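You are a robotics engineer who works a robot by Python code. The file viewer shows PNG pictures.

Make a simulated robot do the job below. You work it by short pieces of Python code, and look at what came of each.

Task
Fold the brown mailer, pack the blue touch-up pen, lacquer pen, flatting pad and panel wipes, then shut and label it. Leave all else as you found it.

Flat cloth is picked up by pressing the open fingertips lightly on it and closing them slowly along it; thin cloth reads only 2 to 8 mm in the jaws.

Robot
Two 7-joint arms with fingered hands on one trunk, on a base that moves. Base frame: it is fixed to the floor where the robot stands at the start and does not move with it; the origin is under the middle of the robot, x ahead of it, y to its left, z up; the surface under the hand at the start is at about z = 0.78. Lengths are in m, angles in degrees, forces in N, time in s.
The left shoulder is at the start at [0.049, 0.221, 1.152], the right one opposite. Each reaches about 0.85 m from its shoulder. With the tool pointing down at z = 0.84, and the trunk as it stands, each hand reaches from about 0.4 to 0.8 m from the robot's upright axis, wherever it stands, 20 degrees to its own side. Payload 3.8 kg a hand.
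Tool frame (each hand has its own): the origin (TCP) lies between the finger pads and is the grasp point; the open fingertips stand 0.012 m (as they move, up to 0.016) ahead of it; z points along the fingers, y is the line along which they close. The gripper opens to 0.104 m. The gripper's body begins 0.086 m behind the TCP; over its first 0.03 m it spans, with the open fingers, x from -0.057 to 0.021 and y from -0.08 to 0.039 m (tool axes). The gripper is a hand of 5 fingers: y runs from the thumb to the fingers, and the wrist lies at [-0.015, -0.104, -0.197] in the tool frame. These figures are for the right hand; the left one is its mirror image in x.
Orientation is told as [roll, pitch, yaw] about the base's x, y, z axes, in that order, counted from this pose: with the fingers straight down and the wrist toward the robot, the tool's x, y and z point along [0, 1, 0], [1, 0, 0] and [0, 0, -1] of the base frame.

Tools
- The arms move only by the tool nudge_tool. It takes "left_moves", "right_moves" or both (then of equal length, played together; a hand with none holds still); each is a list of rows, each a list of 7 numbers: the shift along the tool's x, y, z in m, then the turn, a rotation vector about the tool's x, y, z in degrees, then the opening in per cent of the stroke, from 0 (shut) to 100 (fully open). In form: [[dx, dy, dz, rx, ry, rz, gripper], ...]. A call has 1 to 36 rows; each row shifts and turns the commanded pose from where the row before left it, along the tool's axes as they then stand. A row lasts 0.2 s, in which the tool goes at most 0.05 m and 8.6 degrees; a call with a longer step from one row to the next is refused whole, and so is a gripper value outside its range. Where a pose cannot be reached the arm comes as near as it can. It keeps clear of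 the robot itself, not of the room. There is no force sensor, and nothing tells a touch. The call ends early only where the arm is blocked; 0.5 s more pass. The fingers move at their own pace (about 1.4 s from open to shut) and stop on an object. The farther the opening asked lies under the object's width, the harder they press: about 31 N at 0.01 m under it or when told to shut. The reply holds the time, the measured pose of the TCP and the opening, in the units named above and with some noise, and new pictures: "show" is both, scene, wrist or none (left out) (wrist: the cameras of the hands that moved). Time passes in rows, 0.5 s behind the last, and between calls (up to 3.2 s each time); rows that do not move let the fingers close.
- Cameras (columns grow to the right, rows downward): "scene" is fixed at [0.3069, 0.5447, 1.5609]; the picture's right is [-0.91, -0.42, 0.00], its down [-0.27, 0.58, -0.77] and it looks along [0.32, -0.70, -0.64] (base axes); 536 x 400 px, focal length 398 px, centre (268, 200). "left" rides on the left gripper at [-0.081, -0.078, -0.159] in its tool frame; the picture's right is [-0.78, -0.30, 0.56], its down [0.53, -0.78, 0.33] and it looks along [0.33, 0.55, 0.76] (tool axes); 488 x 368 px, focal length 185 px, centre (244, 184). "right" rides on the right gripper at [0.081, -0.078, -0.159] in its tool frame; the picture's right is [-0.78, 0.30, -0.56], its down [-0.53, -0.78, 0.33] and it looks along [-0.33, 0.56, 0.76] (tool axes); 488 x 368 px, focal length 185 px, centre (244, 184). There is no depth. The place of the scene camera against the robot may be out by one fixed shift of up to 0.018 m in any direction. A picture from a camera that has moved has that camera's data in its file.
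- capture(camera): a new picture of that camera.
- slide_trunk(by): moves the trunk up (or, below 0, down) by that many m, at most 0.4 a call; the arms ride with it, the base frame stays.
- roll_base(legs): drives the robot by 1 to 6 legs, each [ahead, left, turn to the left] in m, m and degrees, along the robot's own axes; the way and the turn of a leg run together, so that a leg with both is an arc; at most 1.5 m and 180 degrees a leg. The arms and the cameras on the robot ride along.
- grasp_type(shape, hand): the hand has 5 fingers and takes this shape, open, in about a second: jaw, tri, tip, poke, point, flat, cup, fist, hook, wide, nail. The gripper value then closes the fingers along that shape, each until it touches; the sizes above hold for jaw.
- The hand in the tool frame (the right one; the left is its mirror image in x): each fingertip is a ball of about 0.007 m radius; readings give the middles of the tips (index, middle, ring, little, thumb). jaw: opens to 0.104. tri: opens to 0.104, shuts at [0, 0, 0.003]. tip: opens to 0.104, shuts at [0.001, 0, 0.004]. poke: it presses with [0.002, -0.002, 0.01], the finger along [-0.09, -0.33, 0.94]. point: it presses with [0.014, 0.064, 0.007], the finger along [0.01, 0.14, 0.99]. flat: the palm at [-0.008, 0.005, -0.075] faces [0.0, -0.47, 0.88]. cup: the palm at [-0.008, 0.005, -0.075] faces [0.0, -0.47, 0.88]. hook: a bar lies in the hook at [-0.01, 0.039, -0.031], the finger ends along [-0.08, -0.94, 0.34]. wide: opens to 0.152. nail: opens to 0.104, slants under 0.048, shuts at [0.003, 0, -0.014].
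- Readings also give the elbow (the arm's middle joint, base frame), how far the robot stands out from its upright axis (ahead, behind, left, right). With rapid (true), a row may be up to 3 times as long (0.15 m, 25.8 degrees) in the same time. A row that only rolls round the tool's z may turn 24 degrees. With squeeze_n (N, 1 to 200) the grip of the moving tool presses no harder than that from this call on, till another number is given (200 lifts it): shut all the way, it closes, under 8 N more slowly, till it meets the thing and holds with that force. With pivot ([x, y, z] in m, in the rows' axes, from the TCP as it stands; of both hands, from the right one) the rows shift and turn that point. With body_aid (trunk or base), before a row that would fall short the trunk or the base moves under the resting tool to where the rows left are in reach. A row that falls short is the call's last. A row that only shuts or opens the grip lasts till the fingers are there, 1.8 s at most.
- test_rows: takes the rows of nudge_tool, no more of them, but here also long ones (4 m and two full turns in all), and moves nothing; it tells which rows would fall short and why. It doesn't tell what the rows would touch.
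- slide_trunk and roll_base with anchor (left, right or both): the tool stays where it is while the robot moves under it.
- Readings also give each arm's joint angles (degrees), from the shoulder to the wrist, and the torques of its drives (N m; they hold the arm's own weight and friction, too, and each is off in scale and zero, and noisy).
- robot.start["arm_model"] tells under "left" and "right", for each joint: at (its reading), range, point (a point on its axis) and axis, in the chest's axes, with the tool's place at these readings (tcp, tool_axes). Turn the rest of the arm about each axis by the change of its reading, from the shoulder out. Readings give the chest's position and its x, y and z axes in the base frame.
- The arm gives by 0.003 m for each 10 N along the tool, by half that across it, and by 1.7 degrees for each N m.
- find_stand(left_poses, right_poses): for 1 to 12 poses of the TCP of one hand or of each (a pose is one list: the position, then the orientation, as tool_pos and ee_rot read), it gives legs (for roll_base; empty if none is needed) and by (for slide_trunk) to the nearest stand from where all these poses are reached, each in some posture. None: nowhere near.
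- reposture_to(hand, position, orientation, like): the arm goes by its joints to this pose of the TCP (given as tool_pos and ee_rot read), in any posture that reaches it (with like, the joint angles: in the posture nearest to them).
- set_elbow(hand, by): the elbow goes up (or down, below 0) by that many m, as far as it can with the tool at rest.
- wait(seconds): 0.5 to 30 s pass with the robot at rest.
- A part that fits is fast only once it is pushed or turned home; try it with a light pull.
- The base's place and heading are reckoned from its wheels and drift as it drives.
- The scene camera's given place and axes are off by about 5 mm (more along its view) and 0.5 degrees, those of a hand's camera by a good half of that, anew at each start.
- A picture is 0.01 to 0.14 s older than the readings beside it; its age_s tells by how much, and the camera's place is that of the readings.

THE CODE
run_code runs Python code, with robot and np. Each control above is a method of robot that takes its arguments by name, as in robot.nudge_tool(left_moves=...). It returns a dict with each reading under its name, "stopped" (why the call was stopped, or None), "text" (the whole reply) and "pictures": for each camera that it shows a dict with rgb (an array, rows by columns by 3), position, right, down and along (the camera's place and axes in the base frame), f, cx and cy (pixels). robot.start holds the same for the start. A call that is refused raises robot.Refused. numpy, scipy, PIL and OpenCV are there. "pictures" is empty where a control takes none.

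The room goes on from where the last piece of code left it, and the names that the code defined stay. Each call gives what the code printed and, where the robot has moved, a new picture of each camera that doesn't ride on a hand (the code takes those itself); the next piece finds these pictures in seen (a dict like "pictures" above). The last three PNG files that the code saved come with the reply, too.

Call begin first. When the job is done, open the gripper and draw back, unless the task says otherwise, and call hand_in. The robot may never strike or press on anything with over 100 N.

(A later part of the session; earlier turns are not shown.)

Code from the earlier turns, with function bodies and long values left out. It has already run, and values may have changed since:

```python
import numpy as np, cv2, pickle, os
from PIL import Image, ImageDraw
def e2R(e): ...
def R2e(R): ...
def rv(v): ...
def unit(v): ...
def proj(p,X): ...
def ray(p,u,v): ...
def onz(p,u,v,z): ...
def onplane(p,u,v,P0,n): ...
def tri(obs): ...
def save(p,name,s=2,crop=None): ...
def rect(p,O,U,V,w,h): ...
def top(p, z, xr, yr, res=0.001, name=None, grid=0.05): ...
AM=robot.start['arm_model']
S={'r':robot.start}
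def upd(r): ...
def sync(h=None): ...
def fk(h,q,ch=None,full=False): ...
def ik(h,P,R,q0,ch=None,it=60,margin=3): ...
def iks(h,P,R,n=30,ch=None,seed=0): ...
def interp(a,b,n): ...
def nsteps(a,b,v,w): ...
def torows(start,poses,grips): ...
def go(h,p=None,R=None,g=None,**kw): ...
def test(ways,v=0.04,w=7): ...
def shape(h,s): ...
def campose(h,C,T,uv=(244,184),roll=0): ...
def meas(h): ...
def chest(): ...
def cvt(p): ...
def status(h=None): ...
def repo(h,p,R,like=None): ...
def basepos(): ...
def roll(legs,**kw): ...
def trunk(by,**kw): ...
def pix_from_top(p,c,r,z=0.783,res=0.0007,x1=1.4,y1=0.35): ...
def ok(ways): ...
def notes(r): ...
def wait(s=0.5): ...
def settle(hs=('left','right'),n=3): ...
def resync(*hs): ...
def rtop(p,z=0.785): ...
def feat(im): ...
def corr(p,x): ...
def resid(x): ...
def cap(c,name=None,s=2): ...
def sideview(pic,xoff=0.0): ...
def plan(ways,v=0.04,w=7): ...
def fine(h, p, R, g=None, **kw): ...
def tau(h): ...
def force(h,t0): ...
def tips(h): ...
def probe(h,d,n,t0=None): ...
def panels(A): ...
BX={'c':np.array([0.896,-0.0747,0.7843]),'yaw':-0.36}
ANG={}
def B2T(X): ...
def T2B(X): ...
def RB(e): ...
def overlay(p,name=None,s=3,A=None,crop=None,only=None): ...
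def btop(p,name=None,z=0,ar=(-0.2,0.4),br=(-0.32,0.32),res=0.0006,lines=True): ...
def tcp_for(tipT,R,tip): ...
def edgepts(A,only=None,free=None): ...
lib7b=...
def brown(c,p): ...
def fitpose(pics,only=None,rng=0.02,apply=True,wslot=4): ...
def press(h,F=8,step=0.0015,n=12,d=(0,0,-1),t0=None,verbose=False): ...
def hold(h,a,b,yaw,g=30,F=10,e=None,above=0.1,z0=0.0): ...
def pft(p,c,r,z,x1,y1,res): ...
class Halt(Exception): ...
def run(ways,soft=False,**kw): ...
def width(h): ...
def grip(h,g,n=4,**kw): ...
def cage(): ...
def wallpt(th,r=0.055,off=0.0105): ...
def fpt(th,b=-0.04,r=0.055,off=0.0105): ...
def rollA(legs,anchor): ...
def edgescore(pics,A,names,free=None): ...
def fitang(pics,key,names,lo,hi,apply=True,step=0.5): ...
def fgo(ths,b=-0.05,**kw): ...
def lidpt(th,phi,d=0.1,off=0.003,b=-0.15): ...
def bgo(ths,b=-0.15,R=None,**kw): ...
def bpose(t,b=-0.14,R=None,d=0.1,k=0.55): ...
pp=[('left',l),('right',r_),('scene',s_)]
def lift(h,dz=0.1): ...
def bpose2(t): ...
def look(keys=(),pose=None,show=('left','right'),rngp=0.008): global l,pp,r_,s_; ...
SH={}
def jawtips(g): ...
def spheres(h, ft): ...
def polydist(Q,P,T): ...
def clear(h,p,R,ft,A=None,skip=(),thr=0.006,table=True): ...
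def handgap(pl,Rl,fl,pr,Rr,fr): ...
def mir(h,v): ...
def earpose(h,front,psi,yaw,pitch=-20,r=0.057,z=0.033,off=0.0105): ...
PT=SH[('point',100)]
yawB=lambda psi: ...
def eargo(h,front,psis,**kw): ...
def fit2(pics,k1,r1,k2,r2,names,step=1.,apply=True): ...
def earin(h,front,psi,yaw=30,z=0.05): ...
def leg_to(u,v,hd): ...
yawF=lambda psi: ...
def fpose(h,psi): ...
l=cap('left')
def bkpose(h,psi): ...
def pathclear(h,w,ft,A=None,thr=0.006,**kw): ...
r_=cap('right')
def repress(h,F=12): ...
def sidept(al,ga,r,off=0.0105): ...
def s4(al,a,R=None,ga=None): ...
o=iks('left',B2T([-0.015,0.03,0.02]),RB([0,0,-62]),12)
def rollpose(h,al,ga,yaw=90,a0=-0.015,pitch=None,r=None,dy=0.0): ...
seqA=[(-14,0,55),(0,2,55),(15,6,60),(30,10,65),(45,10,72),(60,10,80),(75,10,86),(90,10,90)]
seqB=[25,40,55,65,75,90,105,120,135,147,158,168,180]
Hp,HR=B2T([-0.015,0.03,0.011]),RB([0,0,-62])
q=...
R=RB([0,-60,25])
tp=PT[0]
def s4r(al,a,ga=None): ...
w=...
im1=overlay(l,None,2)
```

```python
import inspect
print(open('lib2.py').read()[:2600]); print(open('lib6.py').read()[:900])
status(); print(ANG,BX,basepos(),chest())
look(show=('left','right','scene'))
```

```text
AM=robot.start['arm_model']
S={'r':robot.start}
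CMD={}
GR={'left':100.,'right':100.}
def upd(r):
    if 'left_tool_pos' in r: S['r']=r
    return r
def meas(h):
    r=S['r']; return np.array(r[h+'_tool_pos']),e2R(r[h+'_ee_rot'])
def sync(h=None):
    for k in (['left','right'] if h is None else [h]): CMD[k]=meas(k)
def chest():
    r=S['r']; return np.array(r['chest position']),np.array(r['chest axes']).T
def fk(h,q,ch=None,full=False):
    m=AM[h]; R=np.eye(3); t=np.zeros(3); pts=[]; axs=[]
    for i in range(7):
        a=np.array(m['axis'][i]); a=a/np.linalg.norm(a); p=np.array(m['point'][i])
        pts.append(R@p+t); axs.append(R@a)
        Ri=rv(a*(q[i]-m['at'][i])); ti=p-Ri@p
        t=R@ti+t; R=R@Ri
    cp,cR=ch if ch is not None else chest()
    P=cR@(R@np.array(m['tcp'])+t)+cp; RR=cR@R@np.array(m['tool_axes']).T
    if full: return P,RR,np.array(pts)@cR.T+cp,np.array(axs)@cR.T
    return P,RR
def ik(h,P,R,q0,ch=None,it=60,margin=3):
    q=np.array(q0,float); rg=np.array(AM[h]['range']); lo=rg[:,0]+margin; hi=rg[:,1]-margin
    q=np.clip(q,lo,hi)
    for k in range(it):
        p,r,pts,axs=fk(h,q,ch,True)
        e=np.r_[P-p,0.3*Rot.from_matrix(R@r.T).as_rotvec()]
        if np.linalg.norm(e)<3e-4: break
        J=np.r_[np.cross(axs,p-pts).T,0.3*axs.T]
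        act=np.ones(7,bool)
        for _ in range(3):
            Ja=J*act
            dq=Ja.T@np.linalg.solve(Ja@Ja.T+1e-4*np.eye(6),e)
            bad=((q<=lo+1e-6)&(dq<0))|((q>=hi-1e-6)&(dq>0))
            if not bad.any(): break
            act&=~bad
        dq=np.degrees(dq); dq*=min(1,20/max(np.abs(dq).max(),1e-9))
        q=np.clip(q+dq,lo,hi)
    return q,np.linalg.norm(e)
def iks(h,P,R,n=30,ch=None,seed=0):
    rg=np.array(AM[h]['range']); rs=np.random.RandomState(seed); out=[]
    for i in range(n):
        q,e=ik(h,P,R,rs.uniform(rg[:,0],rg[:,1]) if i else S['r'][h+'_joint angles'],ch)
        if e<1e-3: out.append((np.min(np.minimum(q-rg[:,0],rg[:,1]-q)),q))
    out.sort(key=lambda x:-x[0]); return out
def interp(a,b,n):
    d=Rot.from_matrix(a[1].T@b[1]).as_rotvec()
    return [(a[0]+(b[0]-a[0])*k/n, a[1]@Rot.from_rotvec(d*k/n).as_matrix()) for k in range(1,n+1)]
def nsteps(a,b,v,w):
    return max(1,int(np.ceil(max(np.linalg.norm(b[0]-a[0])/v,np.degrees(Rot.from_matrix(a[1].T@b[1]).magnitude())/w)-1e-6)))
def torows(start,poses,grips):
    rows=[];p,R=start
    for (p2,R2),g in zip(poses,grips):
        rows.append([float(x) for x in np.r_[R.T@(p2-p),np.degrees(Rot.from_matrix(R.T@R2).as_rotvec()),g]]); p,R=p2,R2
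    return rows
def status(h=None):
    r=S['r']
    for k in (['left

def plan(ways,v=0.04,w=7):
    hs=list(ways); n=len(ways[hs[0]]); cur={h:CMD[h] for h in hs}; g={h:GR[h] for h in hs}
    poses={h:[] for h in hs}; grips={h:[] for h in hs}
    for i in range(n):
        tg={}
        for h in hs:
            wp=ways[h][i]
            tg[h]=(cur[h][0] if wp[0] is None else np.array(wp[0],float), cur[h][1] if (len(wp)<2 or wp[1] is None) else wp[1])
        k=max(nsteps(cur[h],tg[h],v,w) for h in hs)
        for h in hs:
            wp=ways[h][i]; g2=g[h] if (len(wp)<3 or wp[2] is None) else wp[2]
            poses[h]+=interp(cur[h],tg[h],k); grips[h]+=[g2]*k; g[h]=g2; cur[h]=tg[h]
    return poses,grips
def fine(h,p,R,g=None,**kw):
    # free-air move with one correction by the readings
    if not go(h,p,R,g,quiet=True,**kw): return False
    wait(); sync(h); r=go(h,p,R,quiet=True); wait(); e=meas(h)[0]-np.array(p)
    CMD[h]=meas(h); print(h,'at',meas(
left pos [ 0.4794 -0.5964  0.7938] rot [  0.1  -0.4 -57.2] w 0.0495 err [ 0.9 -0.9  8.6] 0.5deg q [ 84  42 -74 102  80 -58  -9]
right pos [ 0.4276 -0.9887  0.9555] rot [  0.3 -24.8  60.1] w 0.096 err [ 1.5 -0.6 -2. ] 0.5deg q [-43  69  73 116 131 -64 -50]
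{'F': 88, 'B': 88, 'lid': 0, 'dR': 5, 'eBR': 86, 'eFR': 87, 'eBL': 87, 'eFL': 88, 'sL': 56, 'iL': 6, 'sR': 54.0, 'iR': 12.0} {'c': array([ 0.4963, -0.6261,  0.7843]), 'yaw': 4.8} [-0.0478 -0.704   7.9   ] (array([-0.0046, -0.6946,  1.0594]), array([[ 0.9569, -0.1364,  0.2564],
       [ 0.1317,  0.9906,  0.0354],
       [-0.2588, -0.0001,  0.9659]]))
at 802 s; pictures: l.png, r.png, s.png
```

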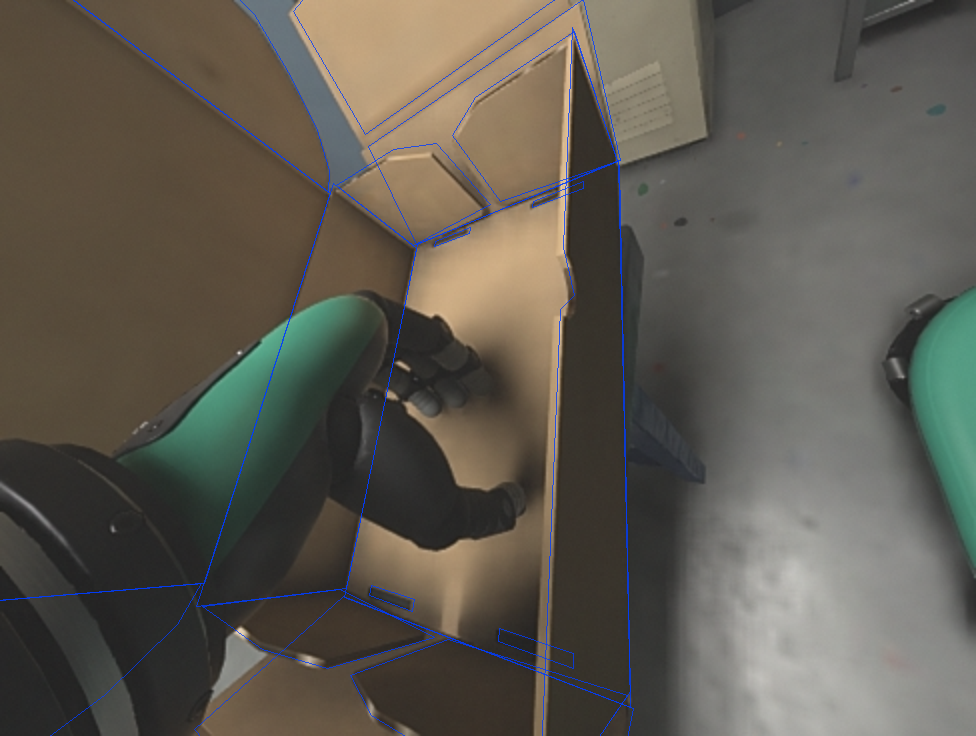

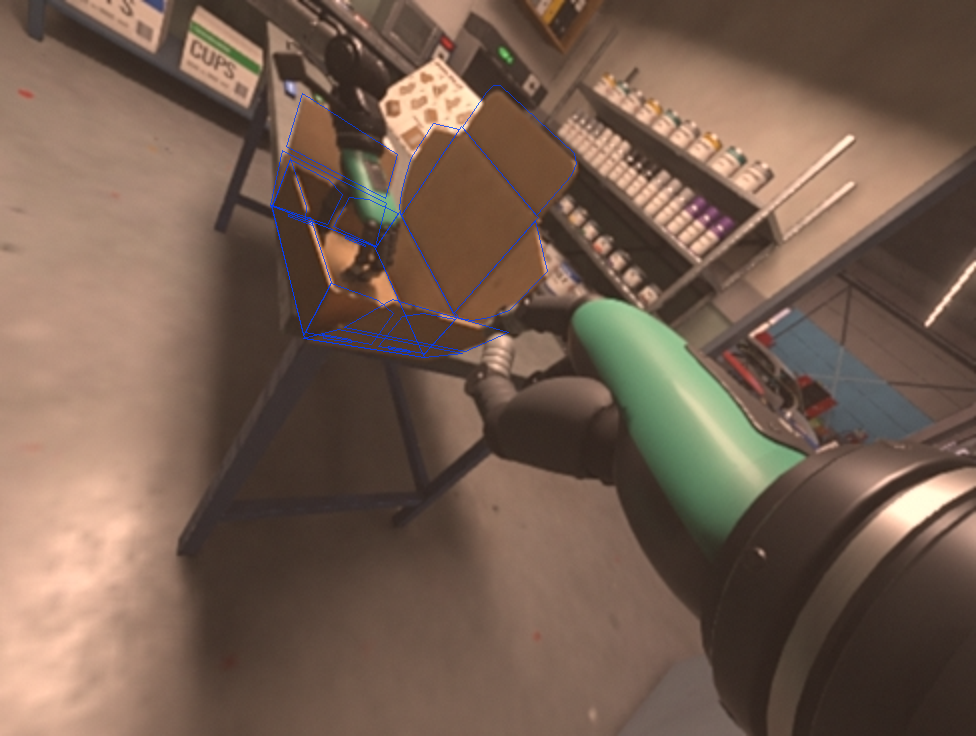

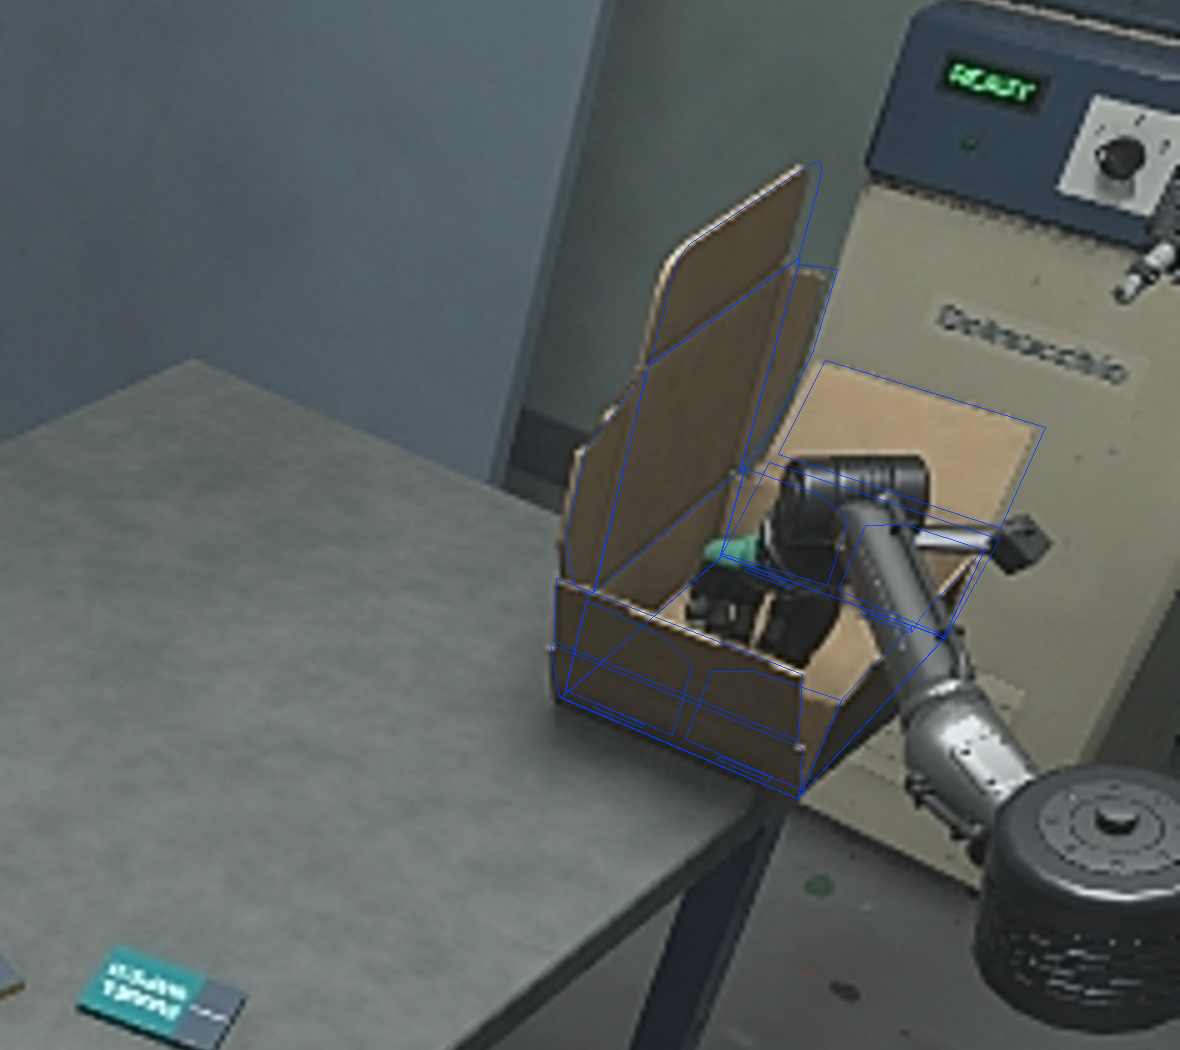

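```python
print(np.array(AM['right']['range']))
seq=[(45,10,72),(60,10,80),(75,10,86),(90,10,90)]+[(90,g,90) for g in [25,40,55,65,75,90,105,120,135,147,158,168,180]]
q=np.array([75,60,-67,93,-25,57,95.])
for al,ga,yw in seq:
    p,R,g=rollpose('right',al,ga,yw)
    q,e=ik('right',p,R,q)
    A={**ANG,'sR':max(al,54),'iR':ga}
    print(al,ga,np.round(T2B(p),3),np.round(R2e(R)),round(g),np.round(q),round(e*1000,1),clear('right',p,R,jawtips(g),A,thr=0.003),handgap(*meas('left'),jawtips(50),p,R,jawtips(g)))
```

```text
[[ -66.  170.]
 [ -23.  147.]
 [-147.  147.]
 [   2.  144.]
 [-164.  164.]
 [-115.  115.]
 [-172.  172.]]
45 10 [-0.026 -0.257  0.05 ] [ -0. -55.  77.] 100 [ 50.  78. -58.  91.   5.  61.  63.] 0.0 [] f0/t0:202
60 10 [-0.021 -0.231  0.072] [  0. -55.  85.] 100 [ 56.  73. -58.  88.  -3.  65.  72.] 0.1 ['iR-t0:-0', 'iR-t1:3'] f0/t0:182
75 10 [-0.018 -0.199  0.085] [  0. -55.  91.] 100 [ 61.  67. -59.  86.  -9.  68.  78.] 0.0 ['iR-t0:1', 'iR-t1:2'] f0/t1:155
90 10 [-0.015 -0.164  0.09 ] [ -0. -55.  95.] 100 [ 64.  62. -60.  85. -12.  68.  81.] 0.0 ['iR-t0:1', 'iR-t1:1'] f0/t1:123
90 25 [-0.015 -0.15   0.09 ] [  0. -53.  95.] 100 [ 66.  61. -60.  87. -14.  66.  82.] 0.0 ['iR-t0:2', 'iR-t1:1'] f0/t1:108
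90 40 [-0.015 -0.137  0.086] [  0. -52.  95.] 100 [ 66.  60. -61.  88. -16.  63.  83.] 0.0 ['iR-t0:2', 'iR-t1:1'] f0/t1:93
90 55 [-0.015 -0.122  0.083] [  0. -50.  95.] 88 [ 68.  59. -62.  89. -18.  61.  85.] 0.0 ['iR-t0:2', 'iR-t1:0'] f0/t1:78
90 65 [-0.015 -0.113  0.085] [  0. -44.  95.] 74 [ 72.  60. -65.  92. -25.  58.  92.] 0.0 ['iR-t0:1', 'iR-t1:0'] f0/t1:69
90 75 [-0.015 -0.107  0.084] [ -0. -37.  95.] 65 [ 77.  59. -68.  94. -31.  56.  99.] 0.0 ['eFR-t4:2', 'sR-t4:1', 'iR-t0:1', 'iR-t1:0'] f0/t1:61
90 90 [-0.015 -0.103  0.076] [ -0. -28.  95.] 63 [ 84.  58. -73.  95. -42.  55. 108.] 0.0 ['eFR-t4:1', 'sR-t4:0', 'iR-t0:1', 'iR-t1:0'] f0/t1:51
90 105 [-0.015 -0.103  0.068] [ -0. -19.  95.] 57 [ 89.  57. -77.  97. -50.  57. 117.] 0.0 ['eFR-t4:1', 'sR-t4:0', 'iR-t0:1', 'iR-t1:-0'] f0/t1:48
90 120 [-0.015 -0.105  0.061] [  0. -11.  95.] 49 [ 95.  55. -81.  97. -58.  59. 125.] 0.0 ['eFR-t4:1', 'sR-t4:0', 'iR-t0:1', 'iR-t1:-0', 'iR-t2:3'] f1/t2:49
90 135 [-0.015 -0.108  0.056] [ 0. -2. 95.] 41 [ 99.  52. -85.  97. -65.  63. 131.] 0.0 ['eFR-t4:1', 'sR-t4:-0', 'iR-t0:1', 'iR-t1:-0', 'iR-t2:2'] f0/f1:44
90 147 [-0.015 -0.112  0.051] [-0.  0. 95.] 34 [100.  51. -86.  97. -67.  64. 133.] 0.0 ['eFR-t4:1', 'sR-t4:0', 'iR-t0:1', 'iR-t1:-0', 'iR-t2:2'] f0/f1:45
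90 158 [-0.015 -0.115  0.047] [ 0.  3. 95.] 27 [101.  51. -87.  97. -69.  65. 134.] 0.3 ['eFR-t4:1', 'sR-t4:0', 'iR-t0:1', 'iR-t1:-0', 'iR-t2:2'] f0/f1:47
90 168 [-0.015 -0.119  0.045] [ 0.  2. 95.] 21 [100.  51. -87.  97. -68.  64. 133.] 0.1 ['eFR-t4:2', 'sR-t4:1', 'iR-t0:1', 'iR-t1:0', 'iR-t2:2'] f0/f1:52
90 180 [-0.015 -0.123  0.043] [ 0.  0. 95.] 13 [ 99.  53. -86.  97. -67.  63. 131.] 0.0 ['eFR-t4:2', 'sR-t4:1', 'iR-t0:1', 'iR-t1:0', 'iR-t2:1'] f0/f1:59
at 802 s; pictures: none, as the robot has not moved
```

```python
h='right'
P=np.array([0.36,-1.13,0.98])
w={h:[(P,None,None)]}
if ok(w): run(w)
shape(h,'jaw'); wait(1); sync(h)
R=RB([0,-55,72])
q,e=ik(h,P,R,[50,78,-58,91,5,61,63]); print(q,e)
repo(h,P,R,like=q)
status('left')
```

```text
right pos [ 0.3622 -1.1318  0.9769] rot [  0.3 -25.1  59.7] w 0.096 err [ 2.2 -1.8 -3.1] 0.3deg q [-41  60  83  99 135 -89 -61]
[ 43.1472 113.9283 -63.6097  79.9755  24.9695 103.5533  63.5219] 0.00018349106846588184
right pos [ 0.3589 -1.1312  0.9798] rot [ -0.2 -55.2  76.6] w 0.0981 err [-1.1 -1.2 -0.2] 0.4deg q [ 41 115 -63  81  26 104  62]
left pos [ 0.4795 -0.5962  0.7947] rot [  0.2  -0.5 -57.1] w 0.0502 err [ 1.  -0.7  9.5] 0.6deg q [ 84  42 -74 102  80 -58  -9]
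at 812 s; pictures: scene
```

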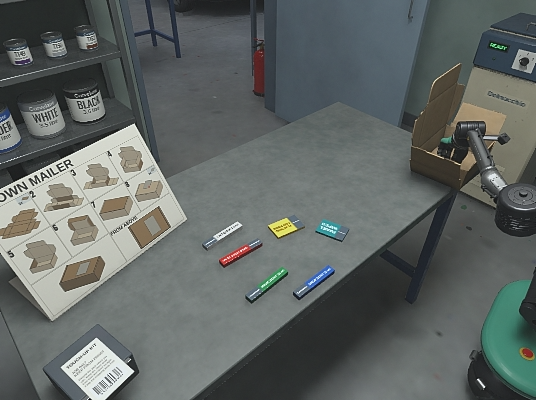

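```python
p,R,g=rollpose(h,45,10,72)
w=[(p+[0,-0.06,0.0],R,100),(p,R,100)]
print(pathclear(h,w,jawtips(100)), ok({h:w}))
go(h,*w[0]); fine(h,p,R,100)
look(show=('left','right'))
```

```text
True True
right pos [ 0.4918 -0.9423  0.8347] rot [  0.2 -55.1  76.8] w 0.0981 err [0.1 2.5 0.5] 0.2deg q [ 41  79 -48  83   3  70  65]
right at [ 0.4914 -0.8848  0.8339] [ -0.  -55.2  76.8] err [-0.2  0.1 -0.3] q [ 42  77 -48  92   2  60  65]
at 815 s; pictures: scene, l.png, r.png
```

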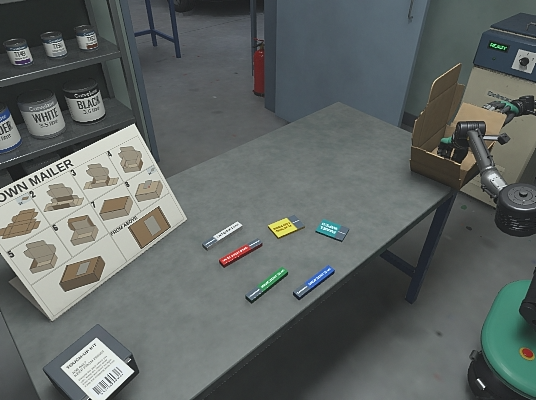

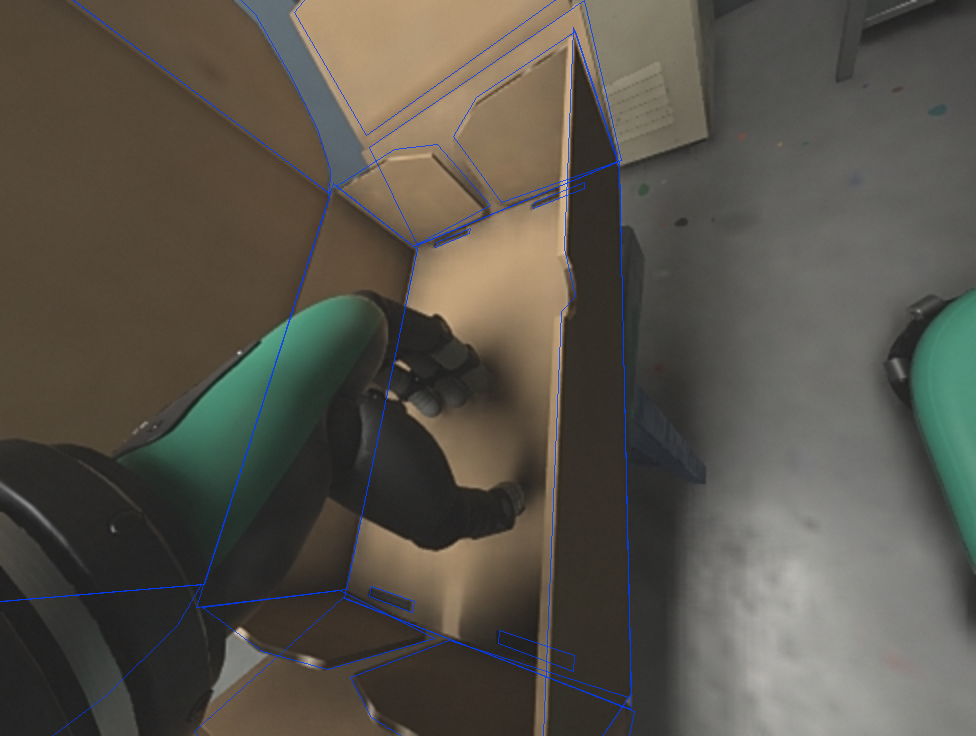

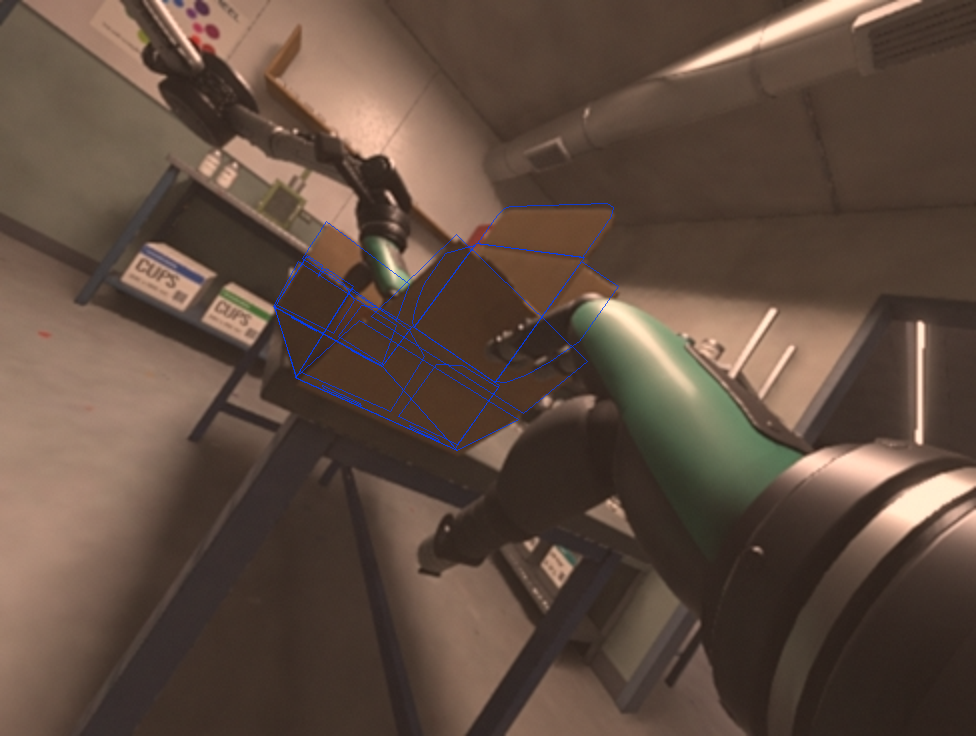

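```python
t0=tau(h)
wA=[rollpose(h,*s) for s in [(60,10,80),(75,10,86),(90,10,90)]]
wB=[rollpose(h,90,g) for g in [25,40,55,65]]
if ok({h:wA+wB}):
    run({h:wA},v=0.02,w=5,squeeze_n=20); print(force(h,t0))
    run({h:wB},v=0.012,w=5); print(force(h,t0))
ANG.update(sR=90,iR=65)
look(show=('left','right','scene')); print(np.round(T2B(tips(h))*1000))
```

```text
right pos [ 0.4953 -0.7899  0.8743] rot [ -0.3 -54.7  95. ] w 0.0981 err [0.2 0.7 0. ] 0.3deg q [ 61  61 -54  86 -15  68  83]
[1.2412 6.8916 0.5496]
right pos [ 0.4916 -0.7423  0.8697] rot [ -0.2 -43.6  94.5] w 0.0777 err [ 0.8 -2.2  0.1] 0.5deg q [ 69  59 -60  93 -28  58  94]
[ 3.0529 12.3611 -0.8007]
[[ -21.  -83.  106.]
 [  -4.  -79.  114.]
 [  13.  -83.  117.]
 [  28.  -91.  128.]
 [ -16. -136.   60.]]
at 819 s; pictures: scene, l.png, r.png, s.png
```

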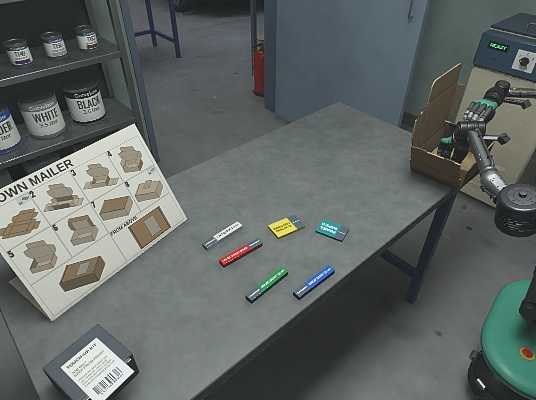

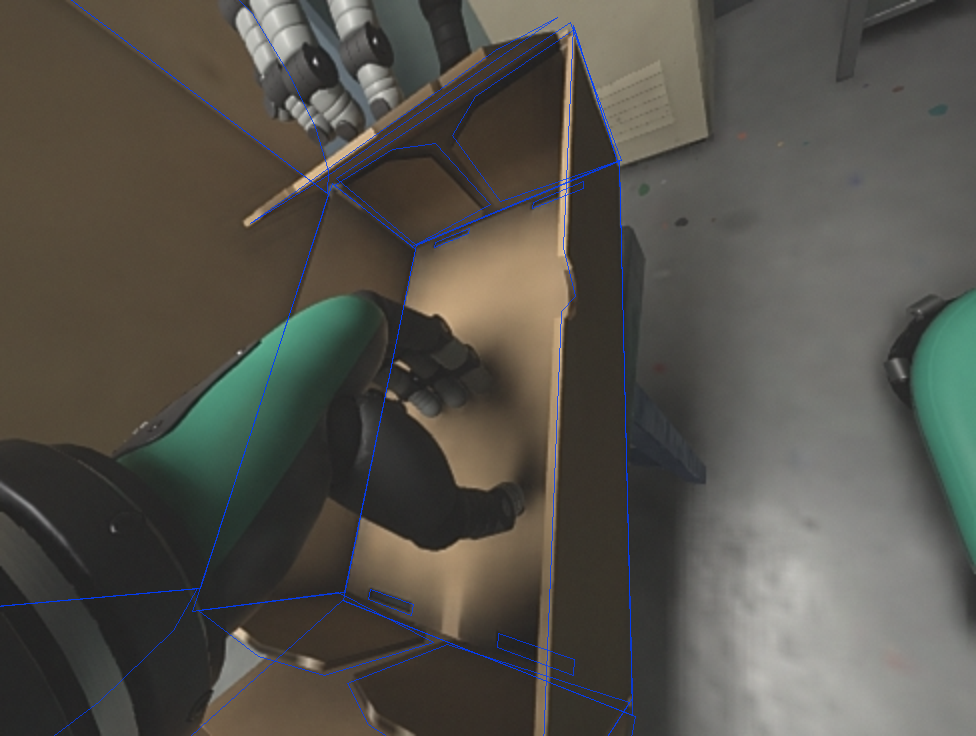

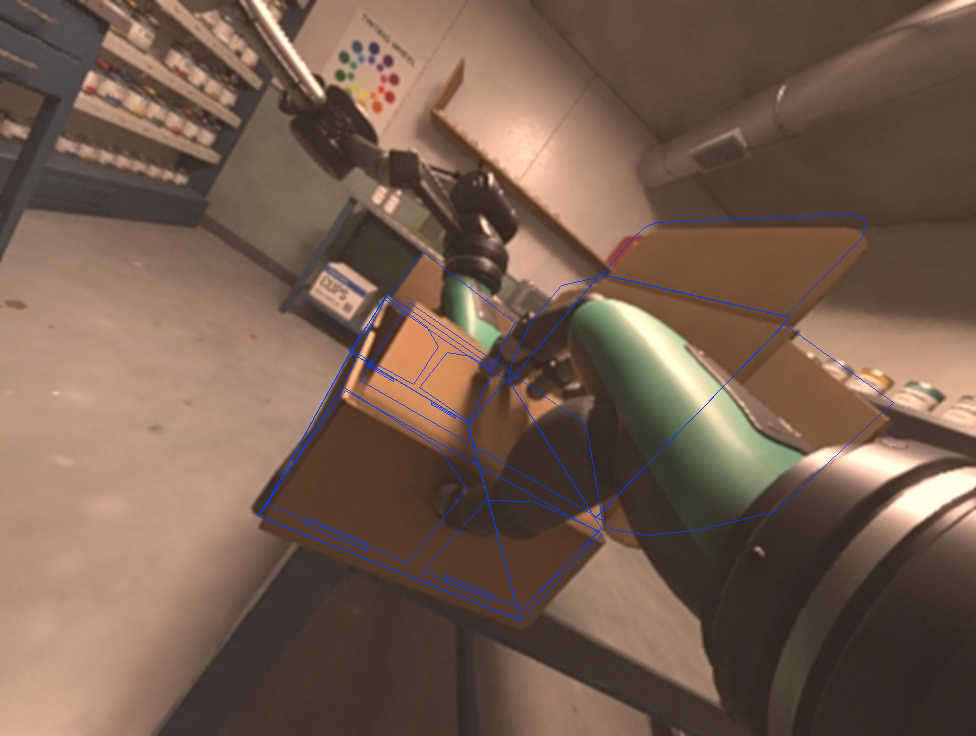

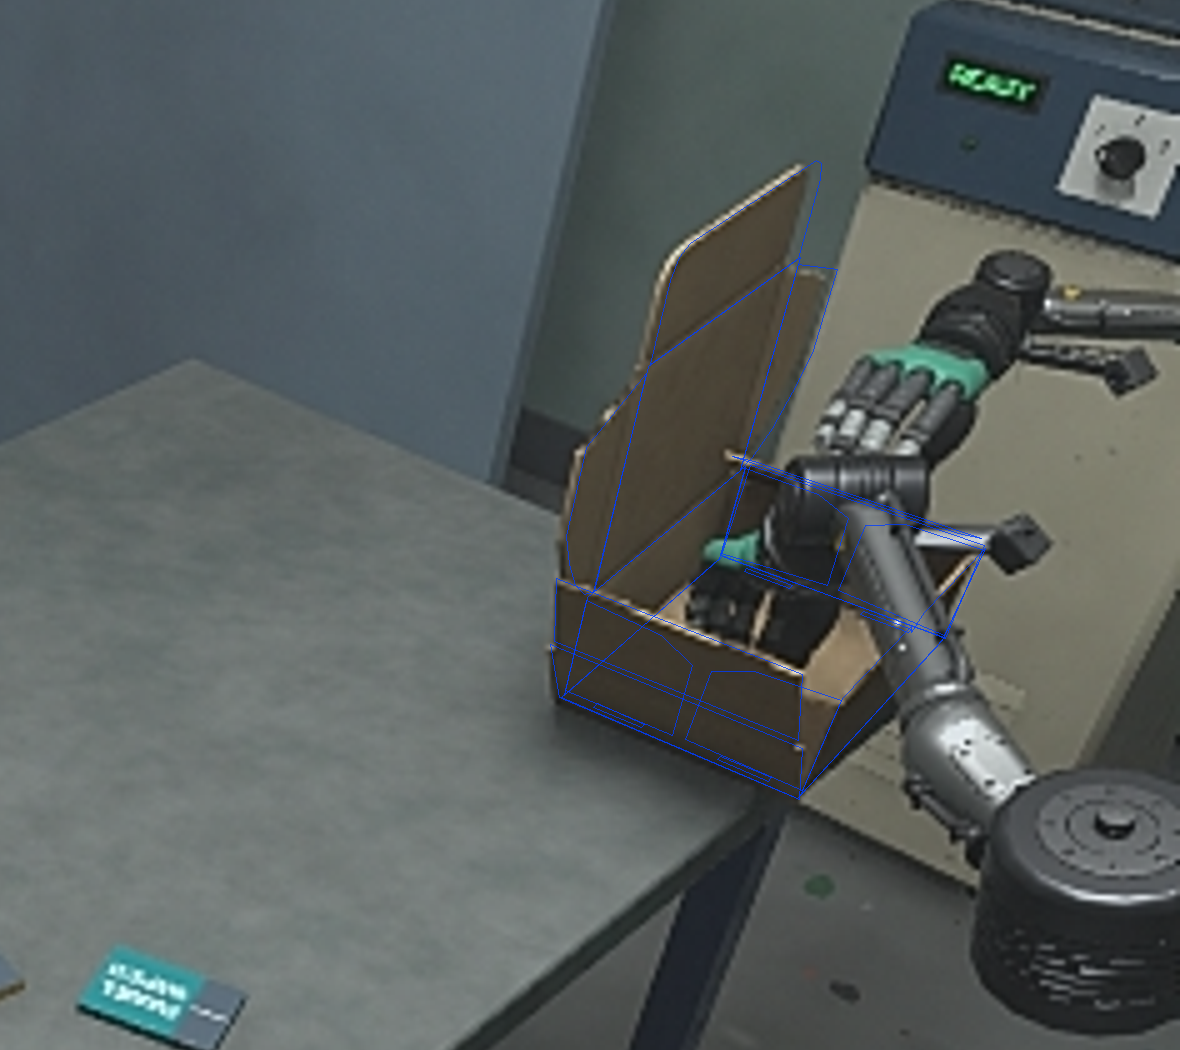

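```python
wB=[rollpose(h,90,g) for g in [75,90,105,120,135]]
if ok({h:wB}):
    run({h:wB},v=0.008,w=3); print(force(h,t0))
ANG.update(sR=90,iR=135)
look(show=('left','right')); print(np.round(T2B(tips(h))*1000)); status('left')
```

```text
right pos [ 0.4905 -0.7353  0.8407] rot [-0.2 -1.7 94.8] w 0.0425 err [ 0.1 -0.   0.8] 0.4deg q [ 95  51 -79  97 -69  66 133]
[ 4.185   6.8975 -3.9143]
[[ -21.  -79.   53.]
 [  -4.  -77.   53.]
 [  12.  -83.   57.]
 [  28.  -82.   70.]
 [ -15. -135.   53.]]
left pos [ 0.4795 -0.5962  0.7947] rot [  0.1  -0.4 -57.1] w 0.05 err [ 0.9 -0.7  9.5] 0.5deg q [ 84  42 -74 103  80 -58  -8]
at 823 s; pictures: scene, l.png, r.png
```

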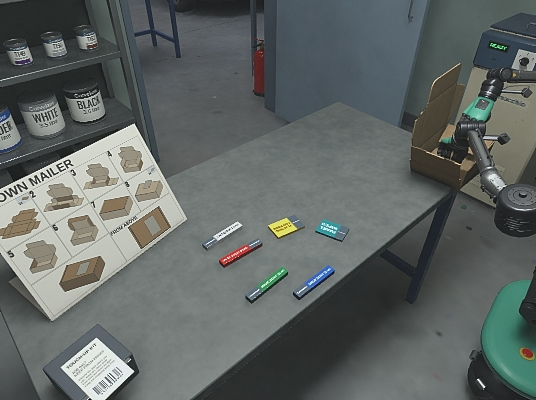

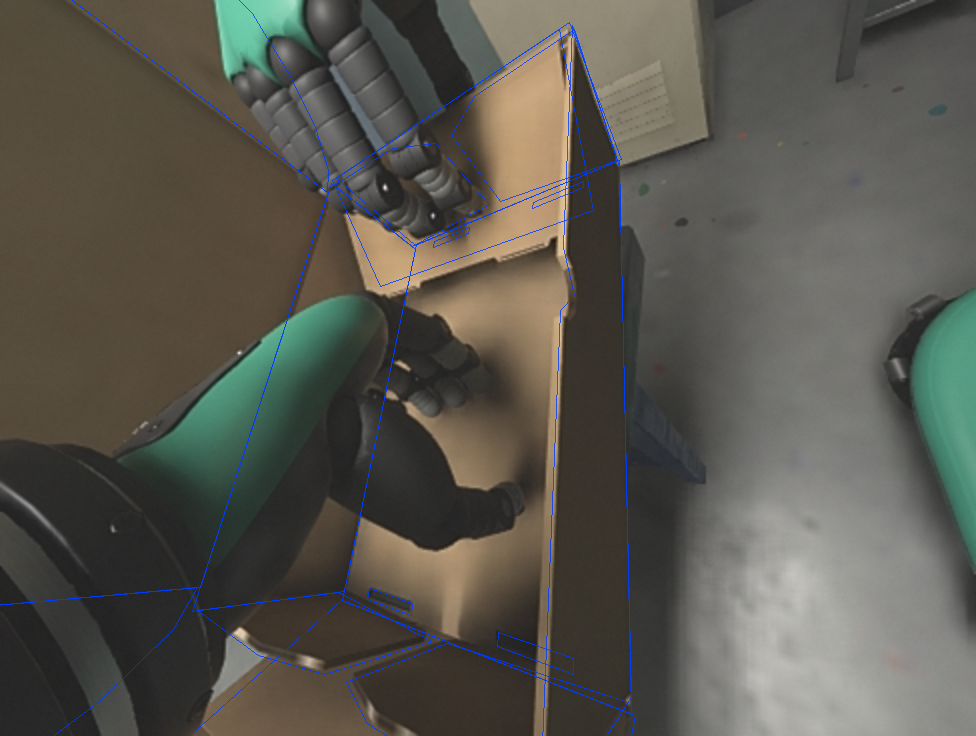

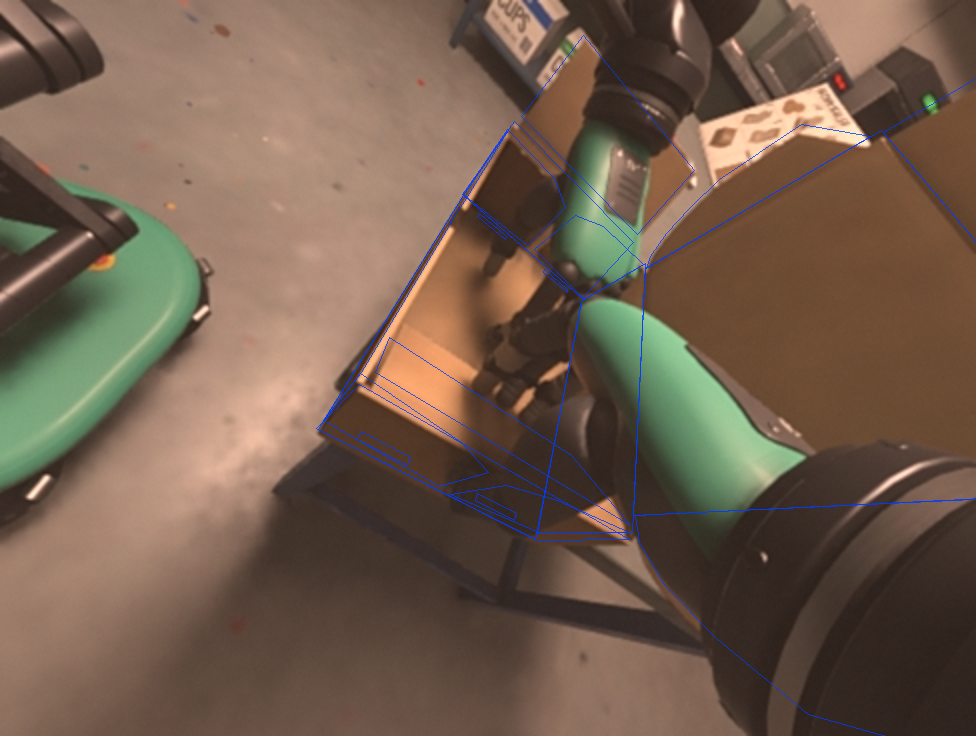

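```python
wB=[rollpose(h,90,g) for g in [147,158,168]]
if ok({h:wB}):
    run({h:wB},v=0.004,w=3); print(force(h,t0))
wait(0.5)
ANG.update(sR=90,iR=168)
look(show=('right',)); overlay(l,'l.png',5,crop=(140,0,320,170)); print(np.round(T2B(tips(h))*1000)); status('left')
```

```text
right pos [ 0.4924 -0.745   0.8283] rot [ 0.2  2.3 94.8] w 0.0316 err [ 1.1  0.7 -0.6] 0.5deg q [ 96  51 -80  97 -72  67 134]
[ 4.3618  3.2144 -1.2975]
[[ -21.  -96.   41.]
 [  -3.  -97.   42.]
 [  12.  -97.   45.]
 [  28.  -99.   57.]
 [ -15. -135.   45.]]
left pos [ 0.4795 -0.5961  0.7947] rot [  0.1  -0.5 -57.1] w 0.0503 err [ 1.  -0.6  9.5] 0.6deg q [ 84  42 -74 103  80 -58  -8]
at 826 s; pictures: scene, r.png, l.png
```

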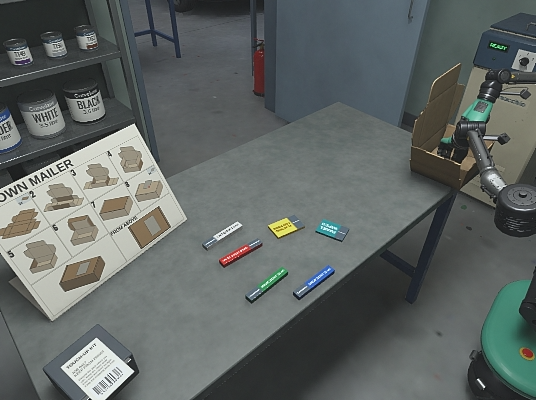

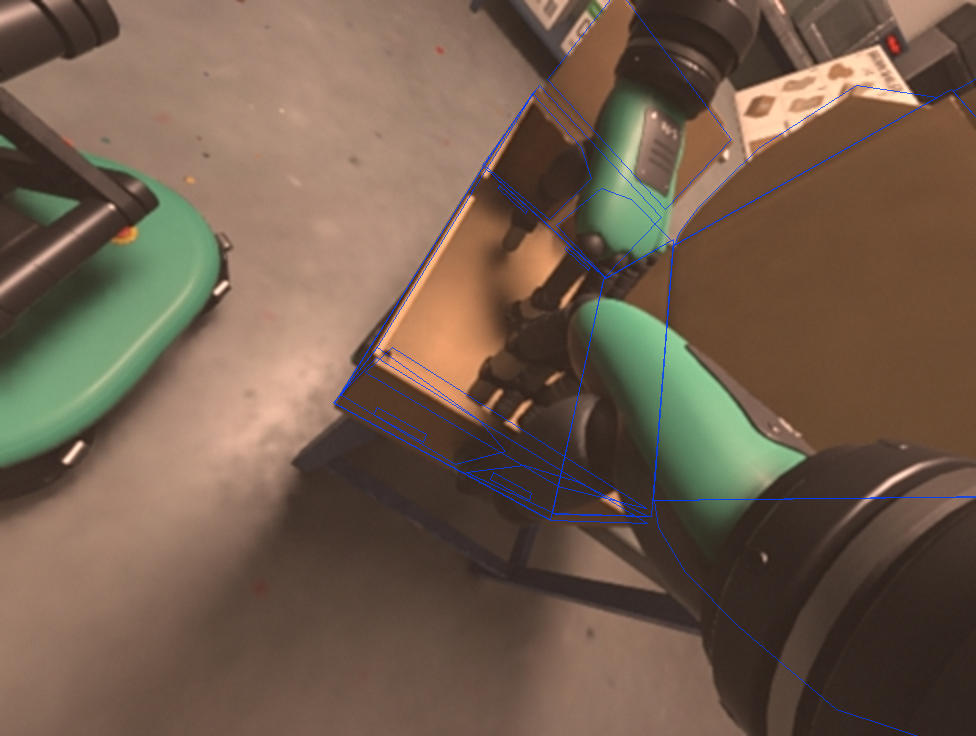

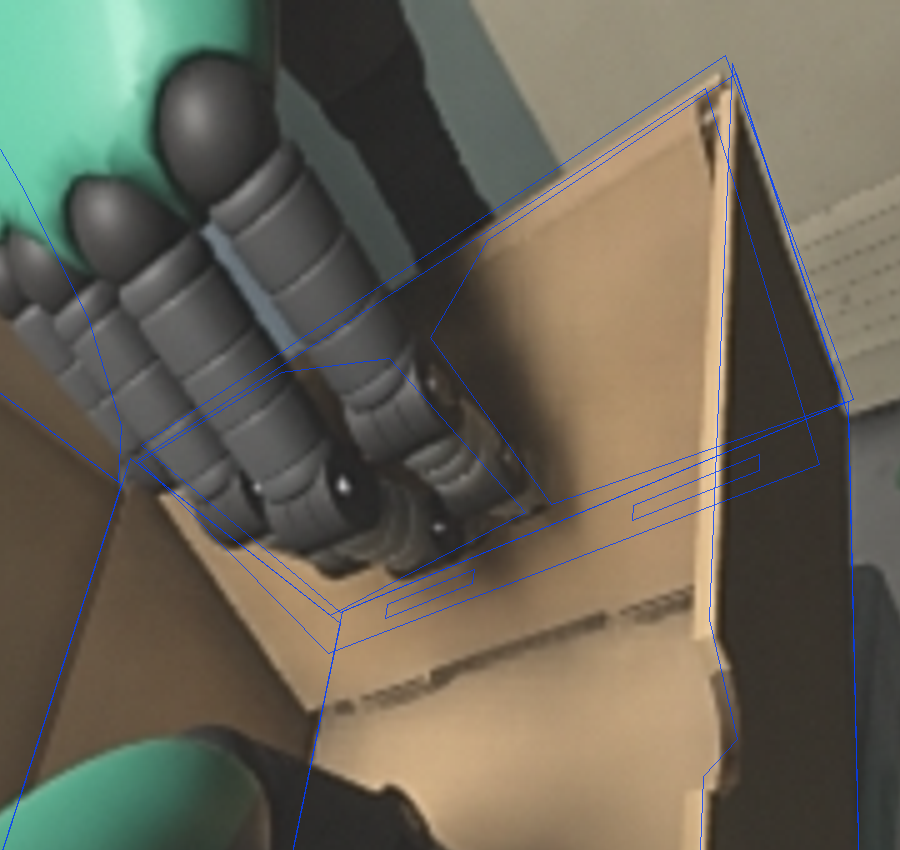

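```python
p,R,g=rollpose(h,90,180)
go(h,p,R,10,v=0.002); wait(1)
print(width(h)); ANG.update(iR=180)
look(show=()); overlay(l,'l.png',5,crop=(140,0,320,170)); print(np.round(T2B(tips(h))*1000)); status('left')
```

```text
right pos [ 0.4925 -0.7489  0.8285] rot [-0.1  0.2 94.9] w 0.0196 err [0.9 0.8 1.2] 0.2deg q [ 94  52 -80  97 -70  66 132]
0.0195
[[ -19. -104.   40.]
 [  -2. -104.   40.]
 [  13. -106.   45.]
 [  29. -105.   56.]
 [ -14. -134.   42.]]
left pos [ 0.4795 -0.5962  0.7947] rot [  0.1  -0.5 -57.1] w 0.0498 err [ 1.  -0.7  9.5] 0.6deg q [ 84  42 -74 103  80 -58  -8]
at 828 s; pictures: scene, l.png
```

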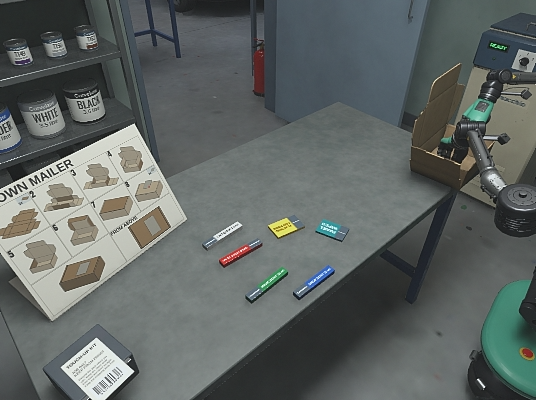

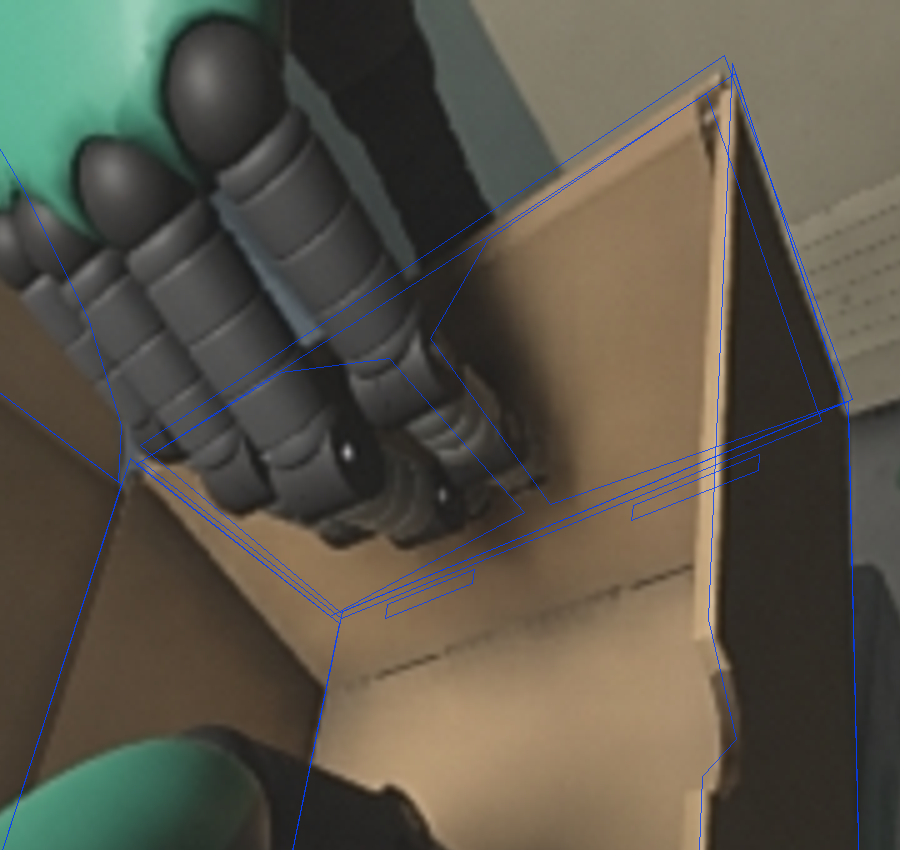

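```python
def pb(p,uv,z=0.): return np.round(T2B(onz(p,np.array(uv,float),BX['c'][2]+z))*1000,1)
print(pb(l,(206,138),0.002),pb(l,(278,113.4),0.002))
go(h,None,None,0); wait(1); print(width(h))
look(show=()); overlay(l,'l.png',5,crop=(140,0,320,170),only=['base','slotR0','slotR1']); print(np.round(T2B(tips(h))*1000)); status('left')
```

```text
Traceback (most recent call last):
  File "code107", line 2, in <module>
    print(pb(l,(206,138),0.002),pb(l,(278,113.4),0.002))
          ~~^^^^^^^^^^^^^^^^^^^
  File "code107", line 1, in pb
    def pb(p,uv,z=0.): return np.round(T2B(onz(p,np.array(uv,float),BX['c'][2]+z))*1000,1)
                                           ~~~^^^^^^^^^^^^^^^^^^^^^^^^^^^^^^^^^^^
TypeError: onz() missing 1 required positional argument: 'z'
at 828 s; pictures: none, as the robot has not moved
```

```python
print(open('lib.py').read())
def pb(p,uv,z=0.): return np.round(T2B(onz(p,uv[0],uv[1],BX['c'][2]+z))*1000,1)
print(pb(l,(206,138),0.002),pb(l,(278,113.4),0.002))
go(h,None,None,0); wait(1); print(width(h))
look(show=()); overlay(l,'l.png',5,crop=(140,0,320,170),only=['base','slotR0','slotR1']); print(np.round(T2B(tips(h))*1000)); status('left')
```

```text
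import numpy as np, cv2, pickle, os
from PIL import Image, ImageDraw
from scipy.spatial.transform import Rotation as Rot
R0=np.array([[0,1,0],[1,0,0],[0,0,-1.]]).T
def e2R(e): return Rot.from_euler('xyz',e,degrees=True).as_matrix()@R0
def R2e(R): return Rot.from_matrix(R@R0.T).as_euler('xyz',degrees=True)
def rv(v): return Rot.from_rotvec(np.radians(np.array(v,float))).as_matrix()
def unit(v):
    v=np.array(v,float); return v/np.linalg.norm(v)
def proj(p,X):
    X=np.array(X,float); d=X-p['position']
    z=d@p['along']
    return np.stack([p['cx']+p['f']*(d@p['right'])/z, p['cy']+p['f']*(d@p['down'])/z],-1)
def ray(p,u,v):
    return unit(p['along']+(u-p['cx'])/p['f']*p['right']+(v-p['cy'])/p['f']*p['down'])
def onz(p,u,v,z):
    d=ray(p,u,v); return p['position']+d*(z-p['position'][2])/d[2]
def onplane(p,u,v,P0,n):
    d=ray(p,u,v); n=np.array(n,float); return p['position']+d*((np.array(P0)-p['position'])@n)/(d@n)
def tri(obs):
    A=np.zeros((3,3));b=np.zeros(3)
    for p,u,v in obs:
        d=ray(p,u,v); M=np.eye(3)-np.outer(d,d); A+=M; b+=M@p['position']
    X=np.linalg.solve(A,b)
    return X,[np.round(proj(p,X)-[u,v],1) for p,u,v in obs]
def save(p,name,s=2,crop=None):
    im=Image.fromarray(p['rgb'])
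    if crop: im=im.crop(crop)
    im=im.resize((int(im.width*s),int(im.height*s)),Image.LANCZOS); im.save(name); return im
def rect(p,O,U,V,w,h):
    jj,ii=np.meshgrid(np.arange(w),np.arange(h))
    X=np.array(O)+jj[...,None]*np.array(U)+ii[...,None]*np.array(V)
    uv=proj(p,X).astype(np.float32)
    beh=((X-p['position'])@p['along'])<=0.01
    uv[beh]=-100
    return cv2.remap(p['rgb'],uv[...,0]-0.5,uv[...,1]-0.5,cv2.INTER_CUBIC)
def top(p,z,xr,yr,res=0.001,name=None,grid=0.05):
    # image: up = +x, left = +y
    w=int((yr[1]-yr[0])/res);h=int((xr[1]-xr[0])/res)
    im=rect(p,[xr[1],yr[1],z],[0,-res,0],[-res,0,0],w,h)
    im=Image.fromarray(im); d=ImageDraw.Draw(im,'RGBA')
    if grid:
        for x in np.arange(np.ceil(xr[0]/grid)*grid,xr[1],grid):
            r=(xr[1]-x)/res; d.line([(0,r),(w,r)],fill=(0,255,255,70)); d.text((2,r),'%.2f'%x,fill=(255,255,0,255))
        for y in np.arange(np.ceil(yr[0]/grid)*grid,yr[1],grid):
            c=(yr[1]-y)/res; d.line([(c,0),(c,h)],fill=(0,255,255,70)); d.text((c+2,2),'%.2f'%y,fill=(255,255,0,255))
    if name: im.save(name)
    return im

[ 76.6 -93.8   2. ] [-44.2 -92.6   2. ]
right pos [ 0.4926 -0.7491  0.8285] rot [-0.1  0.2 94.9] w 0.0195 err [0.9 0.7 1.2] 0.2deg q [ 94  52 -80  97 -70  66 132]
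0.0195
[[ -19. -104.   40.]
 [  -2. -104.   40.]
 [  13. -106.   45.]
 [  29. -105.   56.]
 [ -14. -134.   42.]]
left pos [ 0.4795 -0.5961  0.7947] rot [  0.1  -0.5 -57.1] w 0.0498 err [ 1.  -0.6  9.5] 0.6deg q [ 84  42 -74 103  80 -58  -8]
at 830 s; pictures: scene, l.png
```

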